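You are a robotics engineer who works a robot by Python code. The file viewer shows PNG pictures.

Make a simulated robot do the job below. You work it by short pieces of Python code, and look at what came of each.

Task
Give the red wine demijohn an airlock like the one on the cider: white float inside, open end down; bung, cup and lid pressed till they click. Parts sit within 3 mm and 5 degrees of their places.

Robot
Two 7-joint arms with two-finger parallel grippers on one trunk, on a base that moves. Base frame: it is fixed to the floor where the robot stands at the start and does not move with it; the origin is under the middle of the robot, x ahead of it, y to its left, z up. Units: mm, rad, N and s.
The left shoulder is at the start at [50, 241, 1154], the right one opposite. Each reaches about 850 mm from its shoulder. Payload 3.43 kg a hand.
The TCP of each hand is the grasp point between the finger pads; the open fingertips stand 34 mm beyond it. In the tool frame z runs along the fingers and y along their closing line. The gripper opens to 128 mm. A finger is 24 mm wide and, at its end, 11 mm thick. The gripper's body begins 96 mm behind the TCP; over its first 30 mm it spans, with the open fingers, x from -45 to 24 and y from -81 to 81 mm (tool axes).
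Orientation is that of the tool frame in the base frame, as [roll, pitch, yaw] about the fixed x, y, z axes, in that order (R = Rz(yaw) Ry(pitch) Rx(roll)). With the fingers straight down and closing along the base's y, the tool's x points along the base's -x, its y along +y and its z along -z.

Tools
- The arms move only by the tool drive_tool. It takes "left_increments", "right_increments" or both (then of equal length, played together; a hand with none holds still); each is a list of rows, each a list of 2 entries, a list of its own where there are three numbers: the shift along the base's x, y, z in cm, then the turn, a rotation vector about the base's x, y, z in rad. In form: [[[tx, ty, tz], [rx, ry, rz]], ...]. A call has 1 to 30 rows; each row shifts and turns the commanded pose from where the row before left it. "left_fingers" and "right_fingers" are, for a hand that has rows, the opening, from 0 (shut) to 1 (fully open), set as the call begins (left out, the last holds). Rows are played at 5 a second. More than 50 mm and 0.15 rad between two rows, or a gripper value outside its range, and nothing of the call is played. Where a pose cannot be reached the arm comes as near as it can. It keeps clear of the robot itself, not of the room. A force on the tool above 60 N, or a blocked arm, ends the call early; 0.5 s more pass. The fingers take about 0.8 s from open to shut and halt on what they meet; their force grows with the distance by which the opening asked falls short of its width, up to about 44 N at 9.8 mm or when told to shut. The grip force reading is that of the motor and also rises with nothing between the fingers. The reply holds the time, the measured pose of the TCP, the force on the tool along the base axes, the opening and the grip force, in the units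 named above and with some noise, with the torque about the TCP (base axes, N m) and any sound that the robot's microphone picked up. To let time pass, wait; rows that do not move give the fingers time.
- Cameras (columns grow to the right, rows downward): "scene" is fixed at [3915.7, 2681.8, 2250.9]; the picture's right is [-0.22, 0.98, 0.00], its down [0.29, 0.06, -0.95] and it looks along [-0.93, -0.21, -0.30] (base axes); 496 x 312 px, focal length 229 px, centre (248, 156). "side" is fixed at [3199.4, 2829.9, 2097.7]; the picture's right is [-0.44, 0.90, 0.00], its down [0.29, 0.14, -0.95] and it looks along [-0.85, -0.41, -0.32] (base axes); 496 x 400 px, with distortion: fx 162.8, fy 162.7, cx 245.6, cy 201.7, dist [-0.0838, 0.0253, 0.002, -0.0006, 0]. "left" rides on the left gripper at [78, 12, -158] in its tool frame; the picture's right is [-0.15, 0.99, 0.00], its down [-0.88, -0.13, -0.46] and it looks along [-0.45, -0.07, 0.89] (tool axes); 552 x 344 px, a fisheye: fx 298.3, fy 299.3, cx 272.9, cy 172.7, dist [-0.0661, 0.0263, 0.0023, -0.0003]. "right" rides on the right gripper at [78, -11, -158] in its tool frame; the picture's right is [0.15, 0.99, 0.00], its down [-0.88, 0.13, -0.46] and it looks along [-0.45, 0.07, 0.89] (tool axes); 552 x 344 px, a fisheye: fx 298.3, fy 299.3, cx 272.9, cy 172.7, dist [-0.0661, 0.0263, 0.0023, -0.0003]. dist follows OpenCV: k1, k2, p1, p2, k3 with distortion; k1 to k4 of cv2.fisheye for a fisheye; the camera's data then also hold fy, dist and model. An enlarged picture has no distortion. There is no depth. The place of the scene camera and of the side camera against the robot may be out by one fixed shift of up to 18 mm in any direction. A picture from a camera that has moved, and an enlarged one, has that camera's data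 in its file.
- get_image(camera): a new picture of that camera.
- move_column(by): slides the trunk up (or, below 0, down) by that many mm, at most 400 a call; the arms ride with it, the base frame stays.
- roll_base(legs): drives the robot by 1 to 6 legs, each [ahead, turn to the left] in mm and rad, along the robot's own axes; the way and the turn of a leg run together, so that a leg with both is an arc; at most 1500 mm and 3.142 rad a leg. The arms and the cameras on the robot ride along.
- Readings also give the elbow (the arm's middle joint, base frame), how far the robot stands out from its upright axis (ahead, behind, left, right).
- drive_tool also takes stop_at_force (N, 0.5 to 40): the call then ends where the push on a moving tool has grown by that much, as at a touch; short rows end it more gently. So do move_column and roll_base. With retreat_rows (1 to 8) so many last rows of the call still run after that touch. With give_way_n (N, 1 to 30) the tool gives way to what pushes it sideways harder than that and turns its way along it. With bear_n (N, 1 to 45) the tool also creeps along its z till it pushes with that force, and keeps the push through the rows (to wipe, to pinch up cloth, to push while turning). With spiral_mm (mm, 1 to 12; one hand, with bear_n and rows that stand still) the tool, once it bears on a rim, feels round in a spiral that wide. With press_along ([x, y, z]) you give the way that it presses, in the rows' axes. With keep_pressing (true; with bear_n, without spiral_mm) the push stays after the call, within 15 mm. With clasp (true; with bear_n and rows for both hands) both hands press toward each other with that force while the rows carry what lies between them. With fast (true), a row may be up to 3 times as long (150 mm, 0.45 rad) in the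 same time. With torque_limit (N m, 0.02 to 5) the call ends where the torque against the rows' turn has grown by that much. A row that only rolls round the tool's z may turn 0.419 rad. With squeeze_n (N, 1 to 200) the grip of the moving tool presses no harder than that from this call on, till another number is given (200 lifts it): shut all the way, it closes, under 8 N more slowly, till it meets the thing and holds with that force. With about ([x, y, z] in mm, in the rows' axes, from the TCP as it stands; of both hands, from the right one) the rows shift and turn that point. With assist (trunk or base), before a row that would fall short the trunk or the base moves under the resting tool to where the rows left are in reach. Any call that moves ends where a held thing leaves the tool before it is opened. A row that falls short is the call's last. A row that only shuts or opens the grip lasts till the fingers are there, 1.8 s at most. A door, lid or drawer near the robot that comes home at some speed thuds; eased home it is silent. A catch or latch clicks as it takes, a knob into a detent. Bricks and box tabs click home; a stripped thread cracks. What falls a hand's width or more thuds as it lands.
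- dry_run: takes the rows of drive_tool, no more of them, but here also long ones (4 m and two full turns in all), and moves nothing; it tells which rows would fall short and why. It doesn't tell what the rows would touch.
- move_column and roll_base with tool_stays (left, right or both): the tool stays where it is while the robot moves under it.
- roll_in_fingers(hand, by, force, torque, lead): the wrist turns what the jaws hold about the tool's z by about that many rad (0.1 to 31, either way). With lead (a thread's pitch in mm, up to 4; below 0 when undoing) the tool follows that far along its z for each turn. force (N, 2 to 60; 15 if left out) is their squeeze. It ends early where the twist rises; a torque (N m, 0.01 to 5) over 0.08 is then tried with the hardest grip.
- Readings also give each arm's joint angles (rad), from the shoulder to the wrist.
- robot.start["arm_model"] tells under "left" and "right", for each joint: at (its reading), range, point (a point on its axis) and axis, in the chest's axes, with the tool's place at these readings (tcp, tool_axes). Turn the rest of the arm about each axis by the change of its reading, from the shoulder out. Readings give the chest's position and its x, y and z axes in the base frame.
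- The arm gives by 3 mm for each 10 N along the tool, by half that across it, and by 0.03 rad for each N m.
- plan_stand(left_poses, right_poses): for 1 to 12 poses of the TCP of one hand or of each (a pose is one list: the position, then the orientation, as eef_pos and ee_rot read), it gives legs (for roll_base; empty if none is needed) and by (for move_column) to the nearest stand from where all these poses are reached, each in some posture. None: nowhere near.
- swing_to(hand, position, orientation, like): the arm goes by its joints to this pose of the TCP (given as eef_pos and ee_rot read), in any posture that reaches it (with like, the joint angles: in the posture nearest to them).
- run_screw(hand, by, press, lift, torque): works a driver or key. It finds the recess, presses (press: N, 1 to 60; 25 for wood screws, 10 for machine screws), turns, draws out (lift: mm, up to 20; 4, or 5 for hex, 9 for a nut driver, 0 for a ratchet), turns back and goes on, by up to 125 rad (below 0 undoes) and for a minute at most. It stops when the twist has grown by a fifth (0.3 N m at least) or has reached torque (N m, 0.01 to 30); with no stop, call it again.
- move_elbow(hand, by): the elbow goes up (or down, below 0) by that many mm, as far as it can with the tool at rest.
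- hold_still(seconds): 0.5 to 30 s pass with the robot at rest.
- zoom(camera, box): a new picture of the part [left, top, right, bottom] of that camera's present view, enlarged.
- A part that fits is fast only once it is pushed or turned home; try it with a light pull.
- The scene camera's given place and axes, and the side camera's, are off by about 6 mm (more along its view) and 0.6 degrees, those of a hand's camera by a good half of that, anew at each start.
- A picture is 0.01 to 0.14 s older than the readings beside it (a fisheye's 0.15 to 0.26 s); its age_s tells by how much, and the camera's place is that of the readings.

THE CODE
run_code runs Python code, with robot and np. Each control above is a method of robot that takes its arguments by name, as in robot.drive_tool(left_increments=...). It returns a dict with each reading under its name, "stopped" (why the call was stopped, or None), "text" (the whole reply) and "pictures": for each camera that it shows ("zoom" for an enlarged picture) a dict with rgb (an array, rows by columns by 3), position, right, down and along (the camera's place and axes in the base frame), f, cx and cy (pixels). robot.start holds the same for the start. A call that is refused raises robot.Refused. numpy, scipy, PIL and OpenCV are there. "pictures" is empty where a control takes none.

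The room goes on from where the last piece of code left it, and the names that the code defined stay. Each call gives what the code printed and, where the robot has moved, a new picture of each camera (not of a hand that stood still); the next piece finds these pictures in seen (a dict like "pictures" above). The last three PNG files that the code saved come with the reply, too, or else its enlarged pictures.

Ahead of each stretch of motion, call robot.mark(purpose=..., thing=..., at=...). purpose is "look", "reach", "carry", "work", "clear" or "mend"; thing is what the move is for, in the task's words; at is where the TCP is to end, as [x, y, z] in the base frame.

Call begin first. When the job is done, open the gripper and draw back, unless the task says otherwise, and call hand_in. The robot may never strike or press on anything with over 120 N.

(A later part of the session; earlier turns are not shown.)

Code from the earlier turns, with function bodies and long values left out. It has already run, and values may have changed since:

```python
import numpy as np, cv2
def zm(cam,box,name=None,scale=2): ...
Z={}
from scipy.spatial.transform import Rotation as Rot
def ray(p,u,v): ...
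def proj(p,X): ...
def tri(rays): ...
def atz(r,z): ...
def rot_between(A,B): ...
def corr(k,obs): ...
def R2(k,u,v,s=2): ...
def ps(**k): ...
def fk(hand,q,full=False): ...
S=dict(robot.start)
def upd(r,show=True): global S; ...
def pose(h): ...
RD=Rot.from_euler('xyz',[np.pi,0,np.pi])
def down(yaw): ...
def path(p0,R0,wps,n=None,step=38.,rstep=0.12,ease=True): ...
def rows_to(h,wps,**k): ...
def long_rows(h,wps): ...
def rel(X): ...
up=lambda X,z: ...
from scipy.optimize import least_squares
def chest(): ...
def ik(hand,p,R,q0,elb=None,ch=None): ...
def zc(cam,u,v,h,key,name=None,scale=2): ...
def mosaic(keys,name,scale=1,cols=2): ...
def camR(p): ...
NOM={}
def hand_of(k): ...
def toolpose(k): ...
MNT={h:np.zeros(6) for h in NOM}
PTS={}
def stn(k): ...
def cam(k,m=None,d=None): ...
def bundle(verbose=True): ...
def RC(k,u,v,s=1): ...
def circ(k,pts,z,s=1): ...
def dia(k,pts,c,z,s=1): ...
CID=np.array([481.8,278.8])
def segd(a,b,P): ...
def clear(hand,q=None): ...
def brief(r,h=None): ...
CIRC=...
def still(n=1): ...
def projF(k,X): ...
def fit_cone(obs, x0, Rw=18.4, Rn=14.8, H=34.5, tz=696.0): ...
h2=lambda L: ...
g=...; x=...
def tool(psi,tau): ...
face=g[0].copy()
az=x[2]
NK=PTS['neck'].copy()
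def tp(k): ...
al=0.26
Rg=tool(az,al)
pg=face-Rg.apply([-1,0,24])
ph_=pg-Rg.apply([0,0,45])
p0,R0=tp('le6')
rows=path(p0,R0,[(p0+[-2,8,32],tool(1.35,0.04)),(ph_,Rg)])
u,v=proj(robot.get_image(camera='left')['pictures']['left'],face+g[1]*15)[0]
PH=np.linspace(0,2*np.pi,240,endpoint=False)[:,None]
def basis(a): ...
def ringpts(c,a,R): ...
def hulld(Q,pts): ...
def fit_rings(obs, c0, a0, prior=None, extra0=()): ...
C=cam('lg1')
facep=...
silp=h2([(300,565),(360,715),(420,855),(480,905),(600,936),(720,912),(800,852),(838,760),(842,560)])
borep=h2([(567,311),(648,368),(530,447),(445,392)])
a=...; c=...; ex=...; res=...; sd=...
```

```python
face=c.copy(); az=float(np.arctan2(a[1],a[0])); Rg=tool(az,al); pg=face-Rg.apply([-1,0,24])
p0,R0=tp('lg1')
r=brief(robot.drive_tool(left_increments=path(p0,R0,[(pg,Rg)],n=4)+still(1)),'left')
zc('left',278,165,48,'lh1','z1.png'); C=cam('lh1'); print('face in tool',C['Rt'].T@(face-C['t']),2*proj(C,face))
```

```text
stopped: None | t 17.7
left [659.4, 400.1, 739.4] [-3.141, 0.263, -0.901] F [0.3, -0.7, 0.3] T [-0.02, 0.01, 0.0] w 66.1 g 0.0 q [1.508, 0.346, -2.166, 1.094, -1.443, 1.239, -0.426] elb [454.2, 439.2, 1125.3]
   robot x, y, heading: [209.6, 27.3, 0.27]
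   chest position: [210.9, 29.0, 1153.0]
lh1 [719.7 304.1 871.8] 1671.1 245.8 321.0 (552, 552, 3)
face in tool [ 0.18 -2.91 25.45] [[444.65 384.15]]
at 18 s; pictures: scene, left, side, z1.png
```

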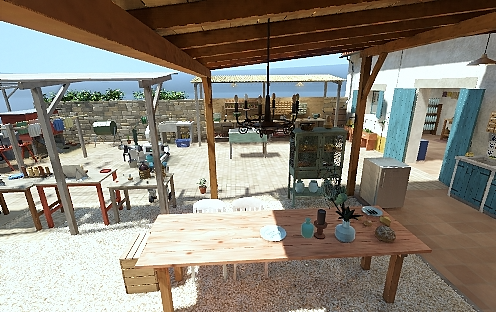

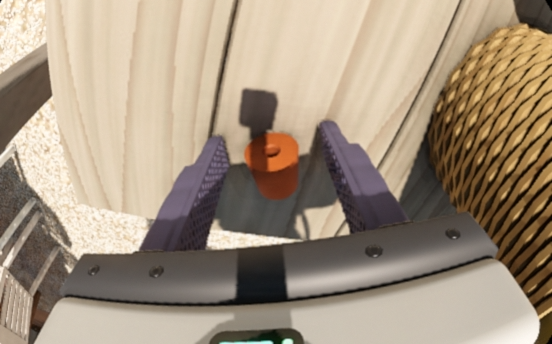

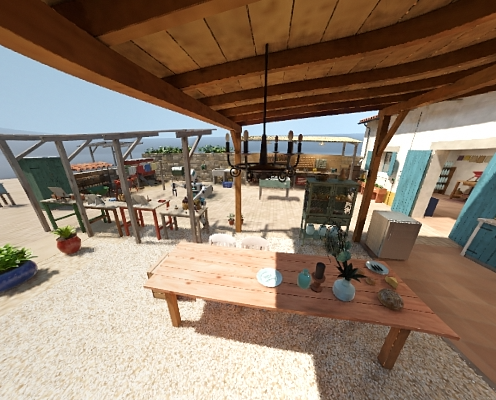

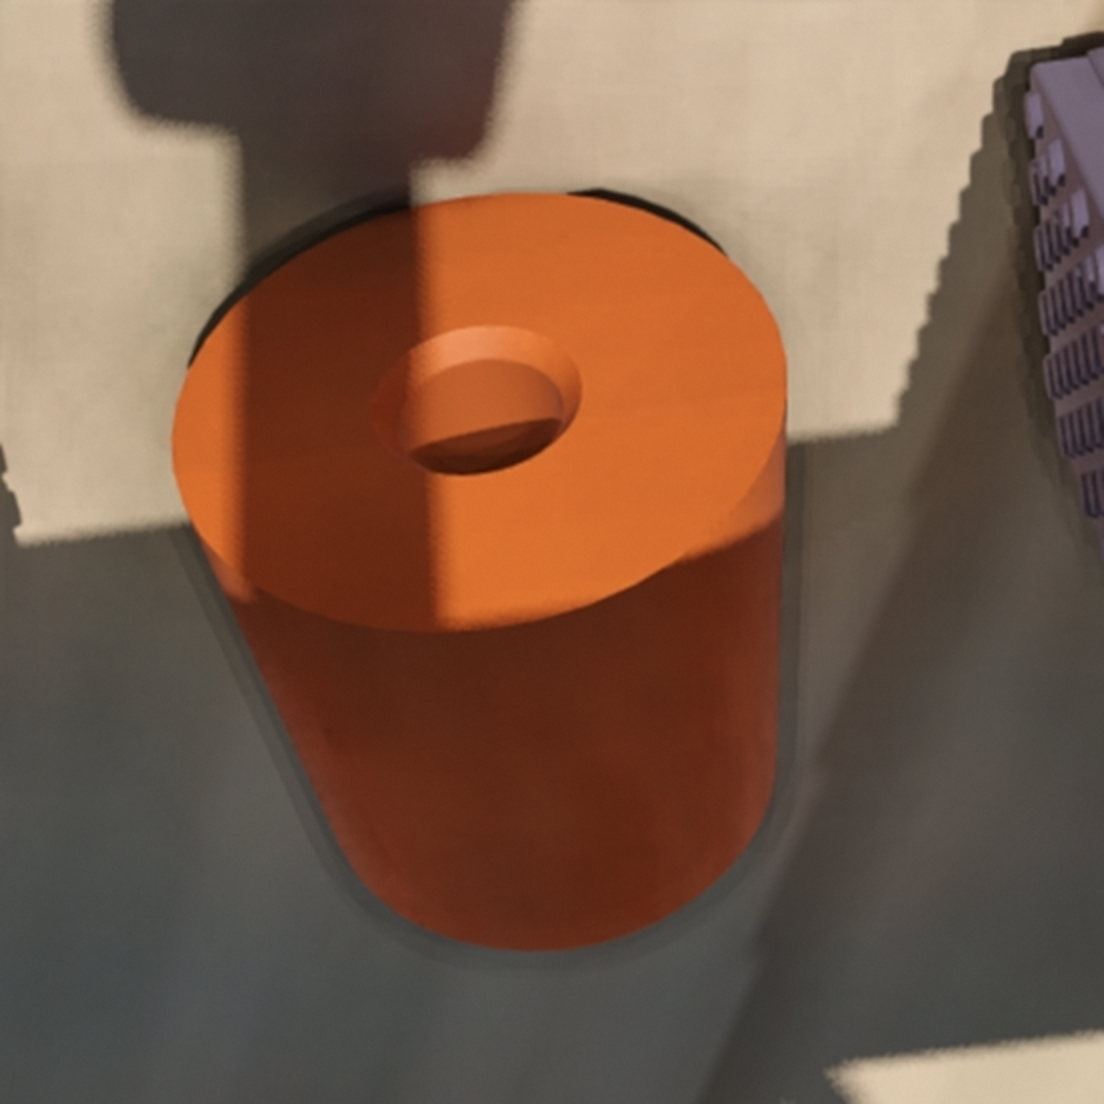

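```python
r=brief(robot.drive_tool(left_increments=still(1),left_fingers=0.0),'left')
r=brief(robot.hold_still(seconds=0.5),'left')
zc('left',278,165,48,'li1','z1.png')
```

```text
stopped: None | t 18.7
left [658.1, 402.1, 738.4] [3.138, 0.257, -0.897] F [-0.3, 0.7, 0.2] T [0.01, -0.03, -0.03] w 34.7 g 44.2 q [1.508, 0.349, -2.161, 1.091, -1.438, 1.237, -0.428] elb [452.6, 440.1, 1122.5]
   robot x, y, heading: [209.6, 27.3, 0.27]
   chest position: [210.9, 28.9, 1153.0]
stopped: None | t 19.2
left [658.0, 402.0, 738.3] [3.138, 0.257, -0.897] F [0.0, 1.2, 0.7] T [-0.01, 0.05, 0.01] w 34.7 g 43.7 q [1.506, 0.349, -2.161, 1.091, -1.438, 1.237, -0.428] elb [452.6, 440.1, 1122.5]
   robot x, y, heading: [209.6, 27.3, 0.27]
   chest position: [210.9, 28.9, 1153.0]
li1 [722.4 304.6 871.3] 1671.1 245.8 321.0 (552, 552, 3)
at 19 s; pictures: scene, left, side, z1.png
```

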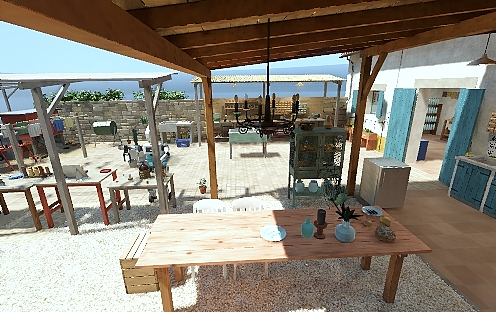

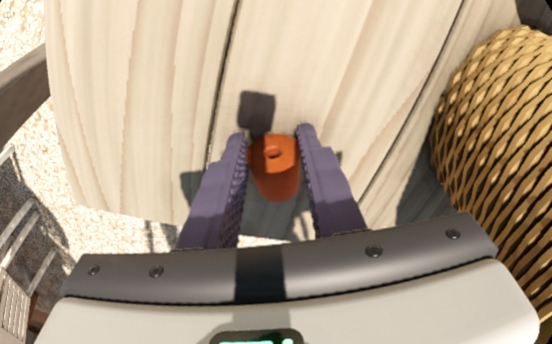

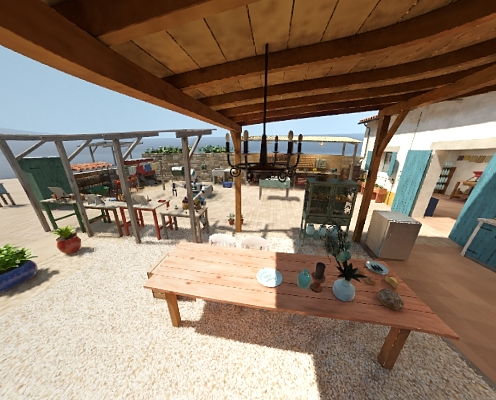

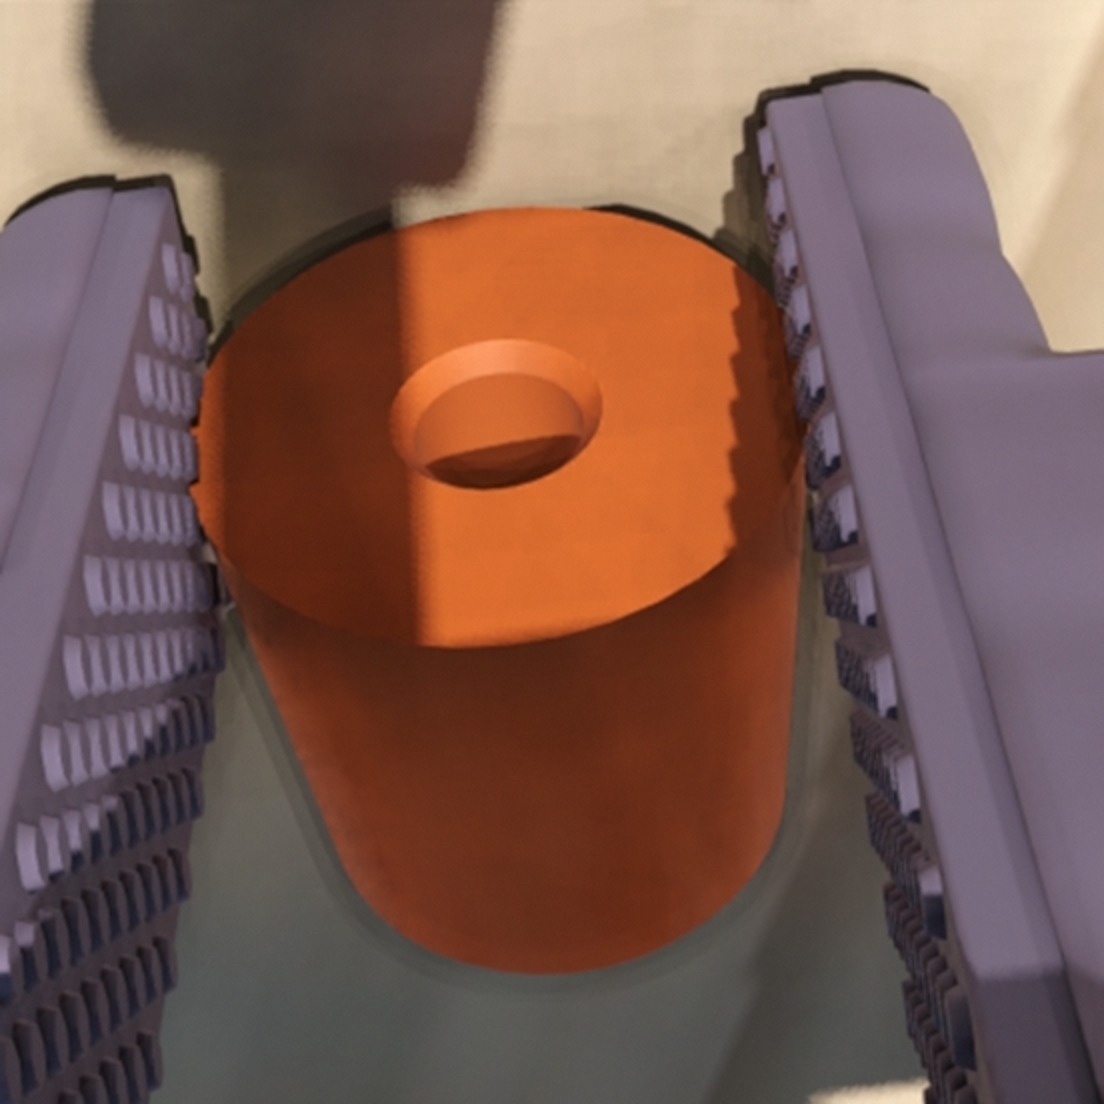

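```python
def camT(k):
    p=Z[k]; h=hand_of(k); m=MNT[h]; Rc=Rot.from_rotvec(m[3:]).as_matrix()@NOM[h][1]
    return dict(position=NOM[h][0]+m[:3],right=Rc[:,0],down=Rc[:,1],along=Rc[:,2],f=p['f'],cx=p['cx'],cy=p['cy'])
C=camT('li1')
facep=h2([(215,365),(280,288),(400,227),(540,207),(660,224),(760,285),(720,562),(600,625),(460,648),(330,628),(240,572)])
silp=h2([(290,730),(350,890),(430,952),(545,974),(660,948),(755,878),(785,800),(800,600)])
borep=h2([(512,339),(603,405),(480,489),(389,422)])
bc,ba,ex,res,sd=fit_rings([(C,[(0,18.4)],facep),(C,[(0,18.4),(35.4,15)],silp),(C,[(0,6.3)],borep)],[-1,0,24],[-.93,0,.36])
print(bc,ba,res,sd)
def handpts(w=40):
    P=[[x,y,z] for x in(-45,24) for y in np.linspace(-84,84,7) for z in(-96,-126,-165)]
    P+=[[x,y,z] for x in(60,105) for y in(-35,0,35) for z in(-140,-200)]
    P+=[[x,s*(w/2+t),z] for x in(-12,12) for s in(-1,1) for t,z in((11,34),(0,34),(20,-20),(22,-90))]
    P+=[[50*np.cos(a),50*np.sin(a),z] for a in np.arange(0,6.28,.785) for z in(-190,-236,-280)]
    return np.array(P,float)
def dj(P,xy,top):
    prof=np.array([(696,92),(865,95),(900,85),(930,62),(955,30),(960,25),(top,25),(top,0)],float)
    r=np.linalg.norm(P[:,:2]-xy,axis=1); Q=np.c_[P[:,2],r]; d=np.full(len(P),1e9)
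    for A,B_ in zip(prof[:-1],prof[1:]):
        t=np.clip((Q-A)@(B_-A)/((B_-A)@(B_-A)),0,1); d=np.minimum(d,np.linalg.norm(Q-A-t[:,None]*(B_-A),axis=1))
    inside=(Q[:,0]<top)&(r<np.interp(Q[:,0],prof[:-1,0],prof[:-1,1]))
    return np.where(inside,-d,d)
def check(hand,p0,R0,rows,winetop=988,w=40,sink=0.0):
    p,R=np.array(p0,float),R0; q=np.array(S[hand+'_joint angles']); c,A=chest()
    for i,(t,rv) in enumerate(rows):
        p=p+10*np.array(t); R=Rot.from_rotvec(rv)*R
        q,e,E=ik(hand,p,R,q); P=p+R.apply(handpts(w))
        tt,Rt,pts,ax=fk(hand,q,True); W=pts@A.T+c; u=np.linspace(0,1,12)[:,None]
        arm=np.vstack([W[1]+(W[3]-W[1])*u,W[3]+(W[5]-W[3])*u])
        print(i,p.round(),'q',q,'e',round(e,1),'elbow',E.round(),'hand',dj(P,CID,1071).min().round(),dj(P,NK[:2],winetop).min().round(),'arm',(dj(arm,CID,1071).min()-50).round(),(dj(arm,NK[:2],winetop).min()-50).round())
def upright(psi,a_tool):
    # tool orientation with this yaw in which the held axis a_tool points straight down
    tau=-np.arctan2(-a_tool[0],a_tool[2]); R=tool(psi,tau); v=R.apply(a_tool); k=np.cross(v,[0,0,-1.])
    return Rot.from_rotvec(k)*R
Ri=upright(1.08,ba); hov=np.array([NK[0],NK[1],NK[2]+35.4+22])-Ri.apply(bc)
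p0,R0=tp('li1')
rows=path(p0,R0,[(p0+[4,-4,60],tool(az,0.24)),([675,350,930],tool(1.85,-0.1)),([665,220,1060],tool(1.4,-0.65)),([620,90,1075],tool(1.15,-1.08)),(hov,Ri)])
print(len(rows),hov,robot.dry_run(left_increments=rows)['text']); check('left',p0,R0,rows)
```

```text
[-1.71 -0.14 24.57] [-0.93 -0.02  0.36] [-1.45  0.22 -0.13 -0.72  0.54 -0.09 -0.27 -0.38  0.08  1.11  0.27 -0.6   3.1  -0.21 -1.42 -1.54  0.83  0.65  1.31  0.14  0.01 -0.57  0.4 ] [0.13 0.06 0.27 0.   0.  ]
20 [ 597.69   54.2  1054.65] every row is in reach
0 [660. 401. 755.] q [ 1.54  0.37 -2.15  1.13 -1.43  1.26 -0.42] e 0.0 elbow [ 453.  446. 1134.] hand 37.0 177.0 arm 72.0 218.0
1 [662. 399. 785.] q [ 1.61  0.39 -2.14  1.19 -1.42  1.3  -0.41] e 0.0 elbow [ 449.  452. 1153.] hand 42.0 179.0 arm 78.0 228.0
2 [665. 395. 818.] q [ 1.67  0.44 -2.11  1.27 -1.4   1.31 -0.45] e 0.0 elbow [ 440.  465. 1172.] hand 53.0 183.0 arm 88.0 246.0
3 [668. 387. 848.] q [ 1.73  0.5  -2.07  1.33 -1.38  1.31 -0.54] e 0.0 elbow [ 427.  477. 1187.] hand 67.0 188.0 arm 99.0 267.0
4 [671. 376. 877.] q [ 1.77  0.54 -2.02  1.38 -1.34  1.31 -0.62] e 0.0 elbow [ 417.  487. 1198.] hand 83.0 199.0 arm 110.0 287.0
5 [674. 363. 905.] q [ 1.8   0.58 -1.97  1.42 -1.31  1.32 -0.71] e 0.0 elbow [ 408.  494. 1207.] hand 84.0 213.0 arm 120.0 304.0
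6 [675. 350. 930.] q [ 1.82  0.61 -1.92  1.44 -1.26  1.33 -0.8 ] e 0.0 elbow [ 400.  500. 1213.] hand 85.0 206.0 arm 130.0 318.0
7 [675. 335. 955.] q [ 1.83  0.62 -1.87  1.43 -1.18  1.36 -0.9 ] e 0.0 elbow [ 397.  502. 1215.] hand 87.0 197.0 arm 142.0 334.0
8 [674. 317. 981.] q [ 1.83  0.62 -1.81  1.4  -1.1   1.39 -0.98] e 0.0 elbow [ 396.  502. 1217.] hand 91.0 187.0 arm 152.0 348.0
9 [ 672.  297. 1006.] q [ 1.83  0.61 -1.75  1.38 -1.03  1.43 -1.05] e 0.0 elbow [ 398.  500. 1218.] hand 94.0 177.0 arm 160.0 359.0
10 [ 671.  274. 1029.] q [ 1.83  0.6  -1.7   1.35 -0.95  1.46 -1.11] e 0.0 elbow [ 402.  496. 1218.] hand 102.0 171.0 arm 164.0 365.0
11 [ 668.  251. 1047.] q [ 1.81  0.57 -1.65  1.32 -0.89  1.47 -1.17] e 0.0 elbow [ 408.  491. 1216.] hand 109.0 165.0 arm 163.0 367.0
12 [ 666.  227. 1058.] q [ 1.78  0.55 -1.6   1.3  -0.83  1.48 -1.22] e 0.0 elbow [ 416.  485. 1210.] hand 109.0 155.0 arm 158.0 362.0
13 [ 662.  201. 1064.] q [ 1.74  0.51 -1.57  1.27 -0.76  1.49 -1.27] e 0.0 elbow [ 425.  477. 1201.] hand 105.0 135.0 arm 147.0 351.0
14 [ 653.  172. 1069.] q [ 1.7   0.47 -1.53  1.26 -0.7   1.48 -1.29] e 0.0 elbow [ 434.  469. 1190.] hand 99.0 114.0 arm 134.0 334.0
15 [ 642.  141. 1072.] q [ 1.65  0.44 -1.5   1.27 -0.64  1.46 -1.31] e 0.0 elbow [ 442.  461. 1178.] hand 93.0 92.0 arm 118.0 312.0
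16 [ 629.  110. 1075.] q [ 1.6   0.4  -1.47  1.28 -0.59  1.44 -1.34] e 0.0 elbow [ 450.  451. 1164.] hand 92.0 70.0 arm 100.0 286.0
17 [ 615.   81. 1073.] q [ 1.55  0.35 -1.45  1.29 -0.54  1.42 -1.37] e 0.0 elbow [ 457.  440. 1148.] hand 97.0 60.0 arm 79.0 257.0
18 [ 603.   62. 1061.] q [ 1.49  0.32 -1.44  1.3  -0.52  1.4  -1.4 ] e 0.0 elbow [ 461.  432. 1130.] hand 98.0 48.0 arm 60.0 228.0
19 [ 598.   54. 1055.] q [ 1.46  0.31 -1.44  1.3  -0.51  1.4  -1.41] e 0.0 elbow [ 463.  428. 1122.] hand 100.0 43.0 arm 51.0 215.0
at 19 s; pictures: scene, side
```

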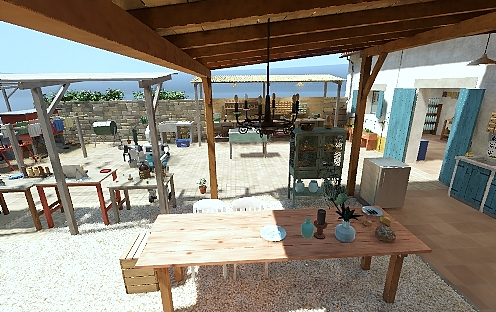

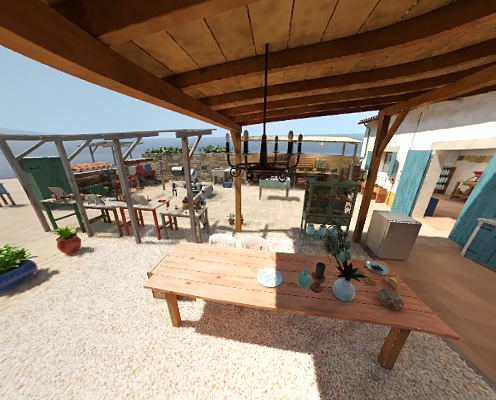

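```python
Ri=upright(1.15,ba); hov=np.array([NK[0],NK[1],NK[2]+35.4+22])-Ri.apply(bc)
ok=True
for el in(1020,1060,1100,1150,1200):
    q,e,E=ik('left',hov,Ri,[1.46,0.31,-1.44,1.3,-0.51,1.4,-1.41],elb=el); cl=clear('left',q); print(el,E,cl)
    if el>=1060 and min(cl['cider'])<95: ok=False
rows=path(p0,R0,[(p0+[4,-4,60],tool(az,0.24)),([675,350,930],tool(1.85,-0.1)),([665,220,1060],tool(1.45,-0.65)),([617,92,1078],tool(1.2,-1.08)),(hov,Ri)])
if ok:
    robot.mark(purpose='carry',thing='orange bung',at=list(map(float,hov)))
    r=brief(robot.drive_tool(left_increments=rows+still(2)),'left'); print(clear('left'))
    zc('left',278,190,75,'lj1','z1.png')
```

```text
1020 [ 448.69  394.87 1021.05] {'cider': [119, 84, 201], 'wine': [385, 252, 23]}
1060 [ 450.96  423.51 1060.54] {'cider': [141, 102, 201], 'wine': [405, 252, 23]}
1100 [ 452.72  439.01 1100.18] {'cider': [156, 117, 201], 'wine': [416, 252, 23]}
1150 [ 454.39  444.73 1149.76] {'cider': [173, 134, 201], 'wine': [424, 252, 23]}
1200 [ 455.52  436.53 1199.29] {'cider': [189, 149, 201], 'wine': [426, 252, 23]}
stopped: None | t 23.5
left [596.4, 55.4, 1053.9] [3.115, -1.202, -1.962] F [-0.9, -0.3, -0.3] T [0.03, -0.01, 0.0] w 34.7 g 43.5 q [1.44, 0.372, -1.433, 1.396, -0.539, 1.3, -1.375] elb [451.6, 442.9, 1120.9]
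   robot x, y, heading: [209.6, 27.3, 0.27]
   chest position: [210.7, 28.1, 1157.1]
{'cider': [164, 124, 200], 'wine': [421, 252, 23]}
lj1 [ 635.9  169.4 1183.4] 1027.0 256.0 209.5 (552, 552, 3)
at 24 s; pictures: scene, left, side, z1.png
```

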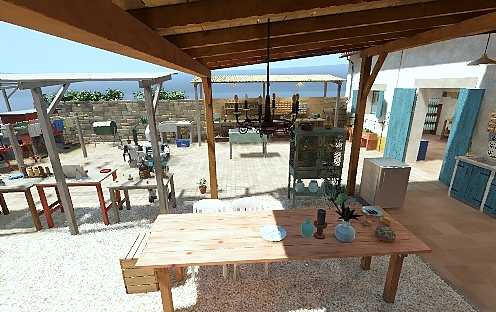

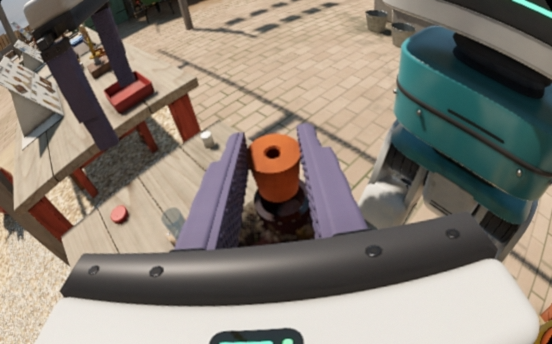

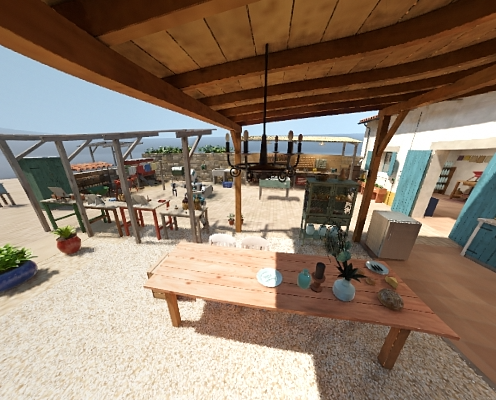

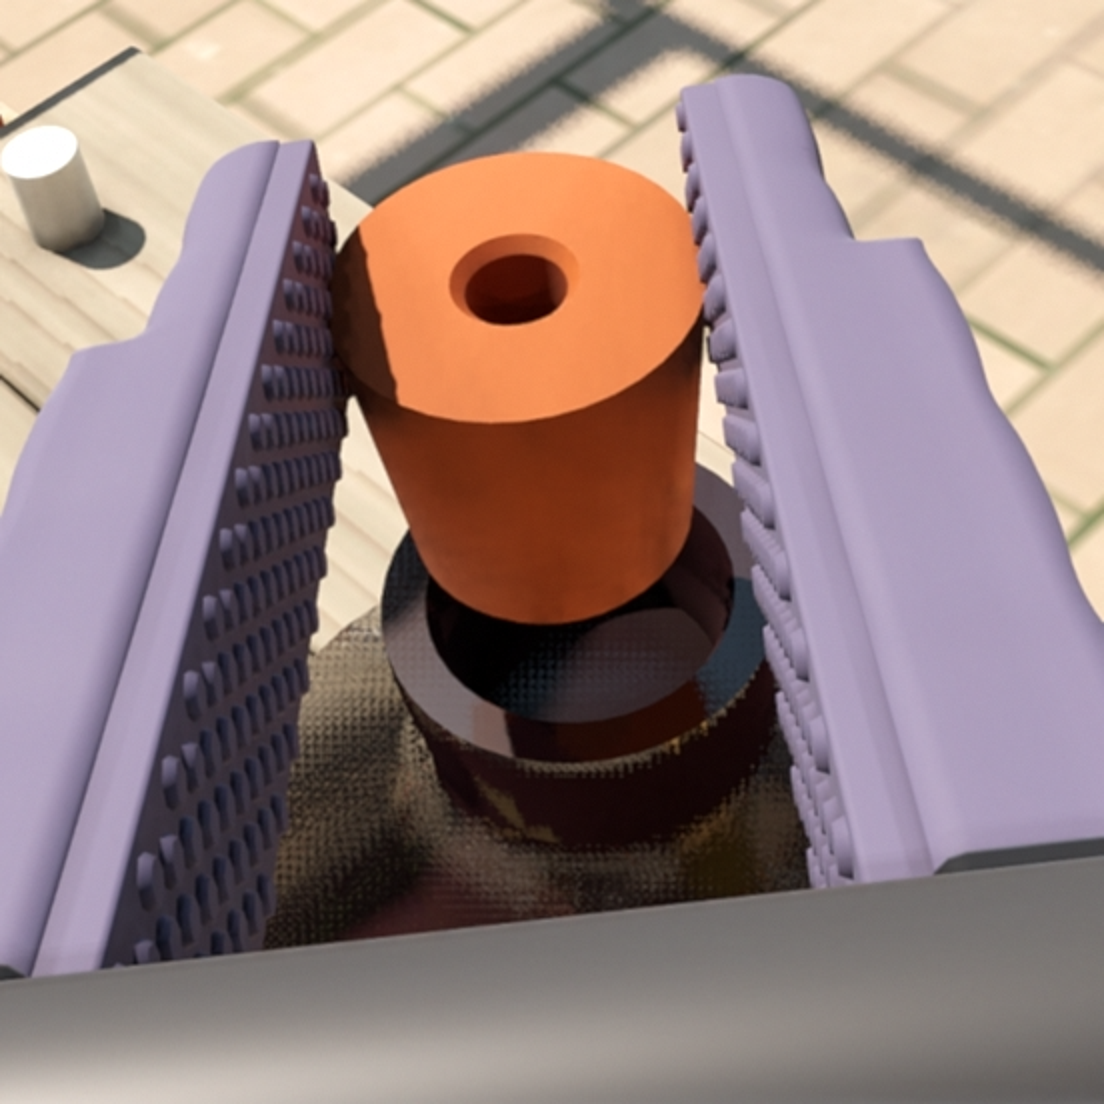

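```python
zc('left',281,198,38,'lj2','z1.png')
zc('right',510,10,35,'rj1','z2.png')
C=cam('lj2'); print('pred neck',2*proj(C,ringpts(NK,[0,0,1],18.3)[::60]))
```

```text
lj2 [ 635.9  169.4 1183.4] 2059.2 217.8 95.7 (552, 552, 3)
Traceback (most recent call last):
  File "code39", line 3, in <module>
    zc('right',510,10,35,'rj1','z2.png')
    ~~^^^^^^^^^^^^^^^^^^^^^^^^^^^^^^^^^^
  File "code19", line 4, in zc
    Z[key]=zm(cam,[u-h,v-h,u+h,v+h],name,scale); p=Z[key]
           ~~^^^^^^^^^^^^^^^^^^^^^^^^^^^^^^^^^^
  File "code2", line 3, in zm
    z=robot.zoom(camera=cam,box=box)
Refused: -25 is not a number from 0 to 344
at 24 s; pictures: z1.png
```

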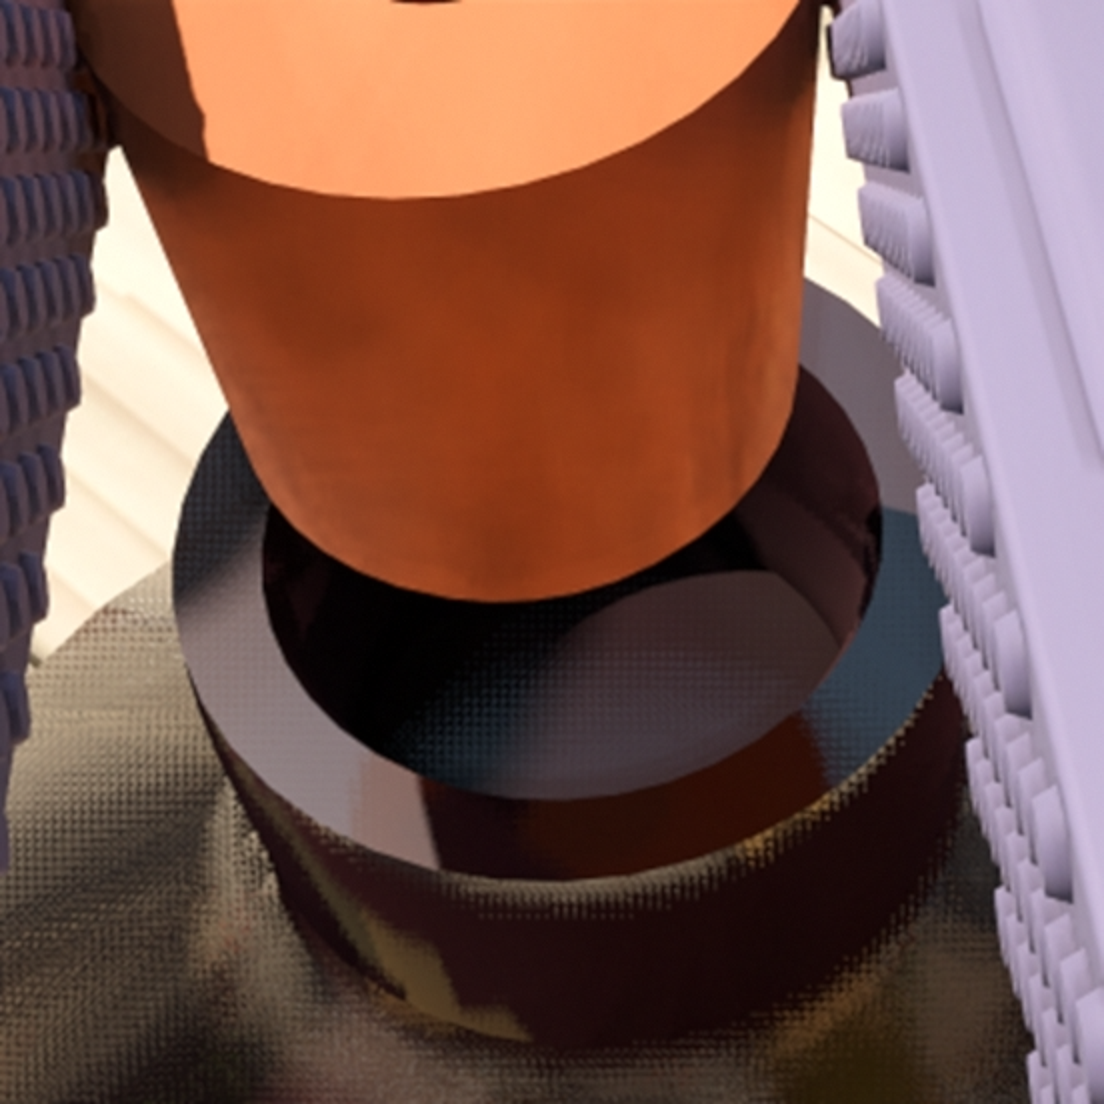

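```python
C=cam('lj2'); C1=cam('lj1')
nin=h2([(268,510),(262,570),(295,675),(365,745),(420,774),(560,800),(700,772),(805,705),(868,605),(883,520),(850,420),(803,366)])
nout=h2([(226,412),(188,490),(172,580),(195,690),(300,812),(440,870),(560,880),(700,856),(850,772),(940,668),(880,328),(808,279)])
vert=lambda c,a,e:[a[0]/.002,a[1]/.002]
nc,na,_,res,sd=fit_rings([(C,[(0,18.3)],nin),(C,[(0,23.6)],nout)],NK,[0,0,-1],prior=vert); print('neck',nc,res,sd)
facep=h2([(400,198),(250,176),(120,108),(560,175),(700,105),(800,10)])
silp=h2([(125,155),(225,400),(275,510),(370,578),(490,602),(620,580),(740,505),(790,420),(812,150)])
face1=h2([(530,152),(420,175),(360,225),(620,168),(685,212)])
b2,a2,_,res,sd=fit_rings([(C,[(0,18.4)],facep),(C,[(0,18.4),(35.4,15)],silp),(C1,[(0,18.4)],face1)],C['t']+C['Rt']@bc,[0,0,-1]); print('bung',b2,a2,res,sd)
print('in tool',C['Rt'].T@(b2-C['t']),C['Rt'].T@a2,'bottom',b2+35.4*a2,'from grip',C['t']+C['Rt']@(bc+35.4*ba))
CIRC+=[('neck','ni','lj2',nin),('neck','no','lj2',nout)]
```

```text
neck [584.95  31.59 986.71] [ 0.33 -0.47 -0.85 -0.96 -0.83  0.27  1.32  1.65 -0.44  0.09 -0.39 -0.09  0.59 -0.23  0.15  0.87  1.07  0.08 -0.59 -0.34 -1.28  0.14  0.05 -0.17  0.23 -0.08] [0.07 0.19 0.28 0.   0.  ]
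bung [ 587.69   36.05 1043.45] [ 0.01 -0.   -1.  ] [-1.01 -0.7   2.63 -0.31 -1.05  2.7  -0.24  0.38  1.2  -0.73 -1.27 -1.1   0.55  0.88  0.43 -0.51  1.35 -1.2  -1.57 -0.99] [0.1  0.25 0.32 0.   0.  ]
in tool [-1.69 -0.16 24.42] [-0.93 -0.02  0.36] bottom [ 588.03   35.97 1008.06] from grip [ 587.97   35.93 1007.98]
at 24 s; pictures: none, as the robot has not moved
```

```python
d=(nc-(b2+35.4*a2))[:2]/10
rows=[[[d[0]*.6,d[1]*.6,-0.6],[0,0,0]],[[d[0]*.4,d[1]*.4,-0.9],[0,0,0]]]+[[[0,0,-0.5],[0,0,0]]]*3+[[[0,0,-0.3],[0,0,0]]]*4
robot.mark(purpose='carry',thing='orange bung',at=[593,51,1014])
r=brief(robot.drive_tool(left_increments=rows,stop_at_force=6),'left'); print(clear('left'))
zc('left',278,170,55,'lk1','z1.png')
```

```text
stopped: None | t 26.1
left [594.0, 50.6, 1013.6] [3.1, -1.21, -1.945] F [0.7, 1.0, 3.6] T [-0.08, 0.02, 0.03] w 34.7 g 44.2 q [1.363, 0.365, -1.452, 1.389, -0.578, 1.276, -1.433] elb [448.1, 441.5, 1099.0]
   robot x, y, heading: [209.6, 27.3, 0.27]
   chest position: [210.8, 28.2, 1157.2]
   heard: snap
{'cider': [158, 110, 196], 'wine': [418, 240, 18]}
lk1 [ 633.8  167.1 1143. ] 1453.3 249.4 289.7 (552, 552, 3)
at 26 s; pictures: scene, left, side, z1.png
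```

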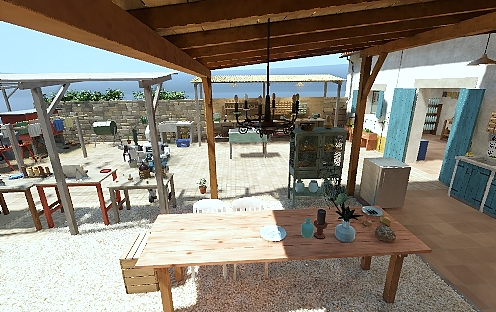

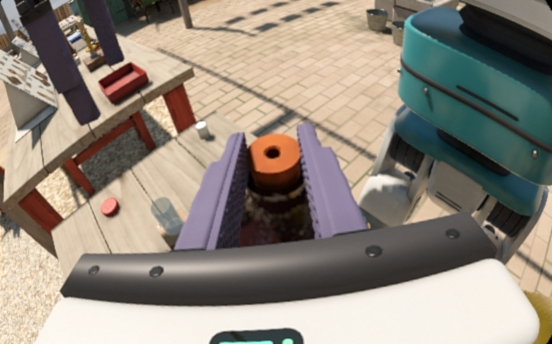

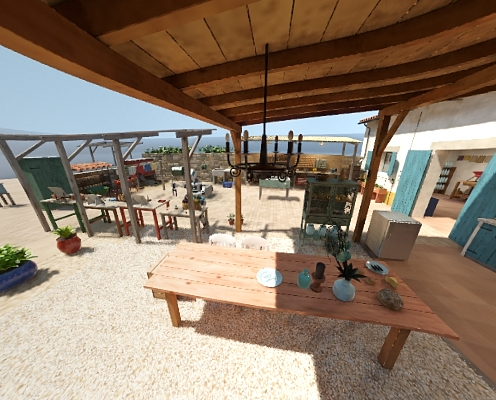

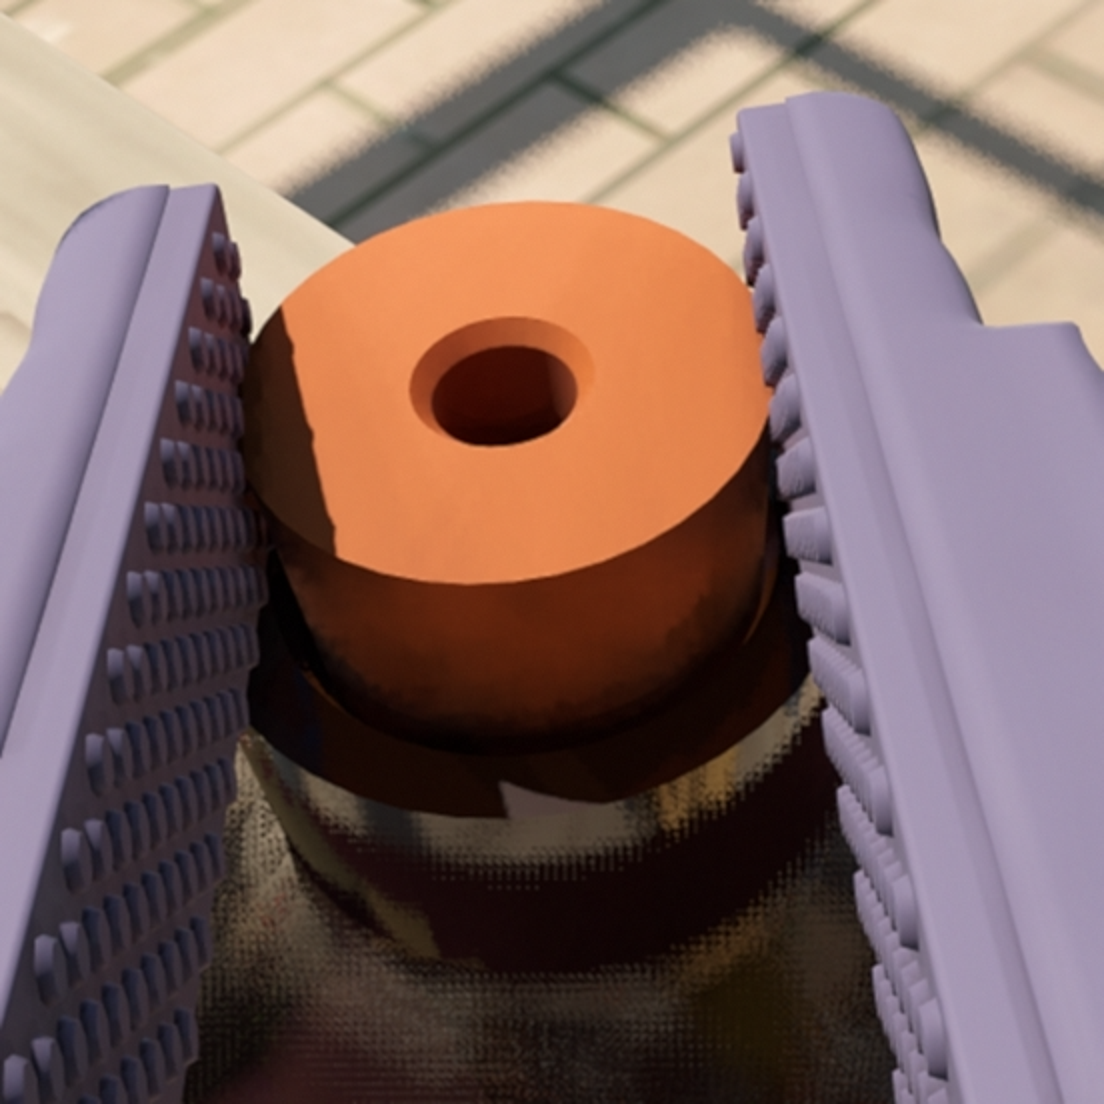

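```python
C=cam('lk1')
facep=h2([(283,302),(355,245),(440,212),(530,200),(640,217),(730,268),(740,468),(660,533),(570,570),(470,584),(380,574),(290,532)])
borep=h2([(512,316),(494,446),(409,388)])
b3,a3,_,res,sd=fit_rings([(C,[(0,18.4)],facep),(C,[(0,6.3)],borep)],[585,31,1003],[0,0,-1]); print('bung',b3,a3,res,sd)
nout=h2([(250,733),(330,785),(420,811),(490,818),(610,803),(720,756),(805,682)])
n3,_,_,res,sd=fit_rings([(C,[(0,23.6)],nout)],NK,[0,0,-1],prior=lambda c,a,e:[a[0]/.002,a[1]/.002,(c[0]-b3[0])/1,(c[1]-b3[1])/1]); print('neck',n3,res,sd)
robot.mark(purpose='work',thing='orange bung',at=[594,51,1010])
r=brief(robot.drive_tool(left_increments=still(6),bear_n=20,press_along=[0,0,-1]),'left')
zc('left',278,170,55,'lk2','z1.png')
```

```text
bung [ 585.17   33.26 1005.01] [ 0.  0. -1.] [-0.74  0.4   0.46  0.34 -0.65 -0.47  0.81 -0.42 -0.43 -0.14  0.38  0.72  0.23 -0.64 -0.54] [0.31 0.84 0.86 0.01 0.01]
neck [585.98  33.79 988.76] [ 1.16 -0.2  -0.94 -0.36  0.25  0.42  0.26  0.1   0.03  0.81  0.52] [0.28 0.8  1.11 0.   0.  ]
stopped: None | t 27.4
left [594.0, 50.8, 1013.3] [3.098, -1.224, -1.943] F [1.7, 2.0, 19.6] T [-0.17, 0.33, 0.0] w 34.7 g 44.2 q [1.351, 0.365, -1.449, 1.381, -0.571, 1.279, -1.442] elb [449.9, 441.4, 1094.5]
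   robot x, y, heading: [209.6, 27.3, 0.27]
   chest position: [210.0, 27.5, 1158.3]
lk2 [ 634.8  169.2 1140.1] 1453.3 249.4 289.7 (552, 552, 3)
at 27 s; pictures: scene, side, z1.png
```

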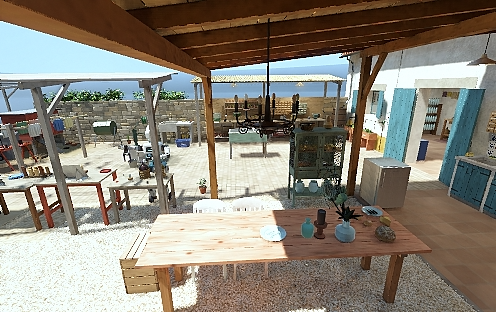

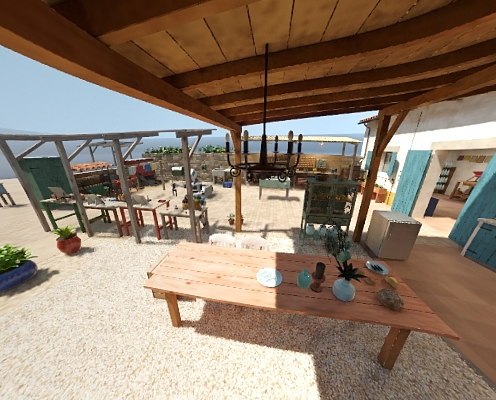

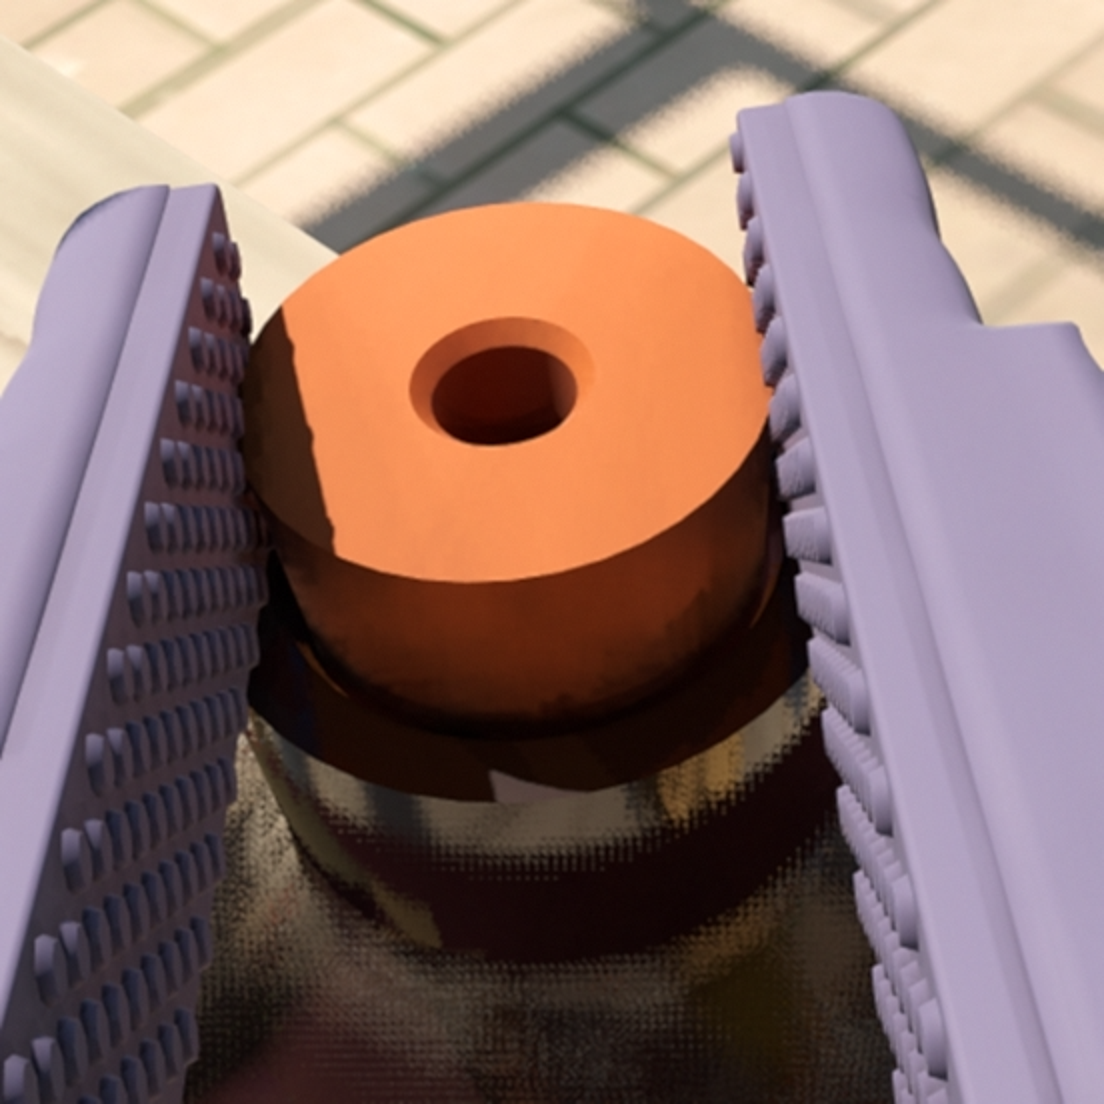

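```python
r=brief(robot.hold_still(seconds=0.5),'left')
F=r['left_ft_force'][2]
r=brief(robot.drive_tool(left_increments=[[[0,0,0.06],[0,0,0]]]*10,stop_at_force=float(max(F,0)+3)),'left')
zc('left',278,170,55,'lk3','z1.png')
```

```text
stopped: None | t 28.0
left [594.0, 50.8, 1013.3] [3.098, -1.226, -1.943] F [1.9, 2.1, 19.5] T [-0.15, 0.36, 0.07] w 34.7 g 44.1 q [1.351, 0.365, -1.449, 1.382, -0.571, 1.279, -1.442] elb [449.9, 441.4, 1094.5]
   robot x, y, heading: [209.6, 27.3, 0.27]
   chest position: [210.0, 27.5, 1158.3]
stopped: None | t 30.2
left [593.9, 50.7, 1013.5] [3.108, -1.215, -1.95] F [1.8, 0.9, 9.0] T [-0.15, 0.17, 0.03] w 34.7 g 43.9 q [1.354, 0.368, -1.445, 1.393, -0.581, 1.272, -1.433] elb [447.6, 441.6, 1096.4]
   robot x, y, heading: [209.6, 27.3, 0.27]
   chest position: [210.5, 27.5, 1158.2]
lk3 [ 633.1  166.7 1141. ] 1453.3 249.4 289.7 (552, 552, 3)
at 30 s; pictures: scene, side, z1.png
```

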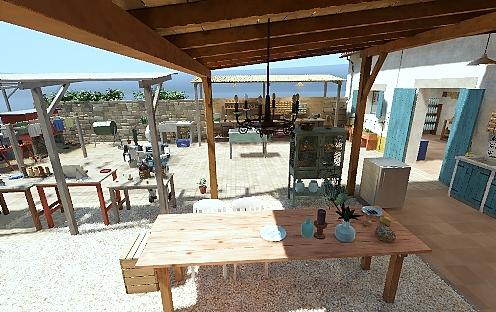

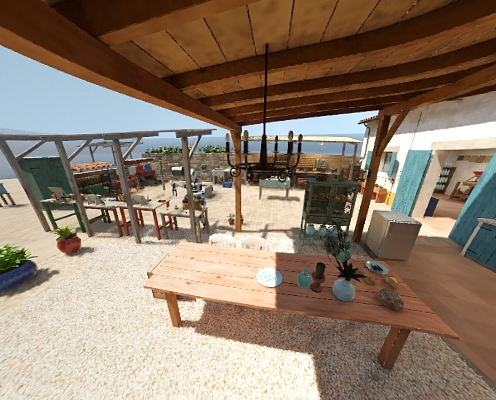

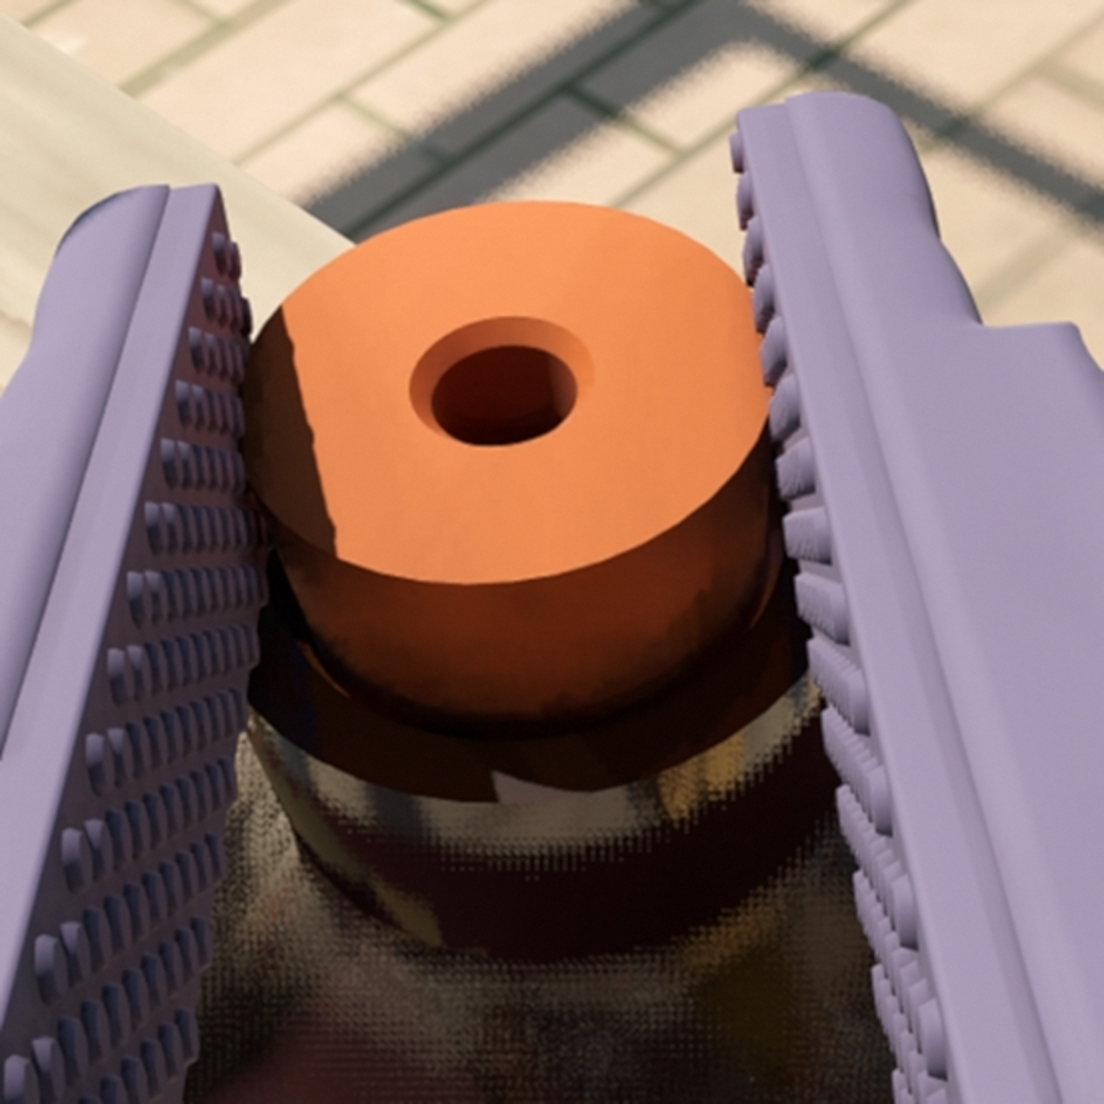

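```python
r=brief(robot.drive_tool(left_increments=[[[0,0,0.175],[0,0,0]]]*4+still(3)),'left')
zc('left',278,170,55,'lk4','z1.png')
```

```text
stopped: None | t 31.7
left [593.8, 50.6, 1013.8] [3.111, -1.199, -1.952] F [2.4, 1.1, -9.5] T [0.06, -0.18, 0.12] w 34.7 g 43.9 q [1.363, 0.372, -1.447, 1.405, -0.593, 1.267, -1.421] elb [449.3, 440.0, 1100.3]
   robot x, y, heading: [209.6, 27.3, 0.27]
   chest position: [211.7, 28.1, 1158.3]
lk4 [ 631.1  166.2 1144.1] 1453.3 249.4 289.7 (552, 552, 3)
at 32 s; pictures: scene, side, z1.png
```

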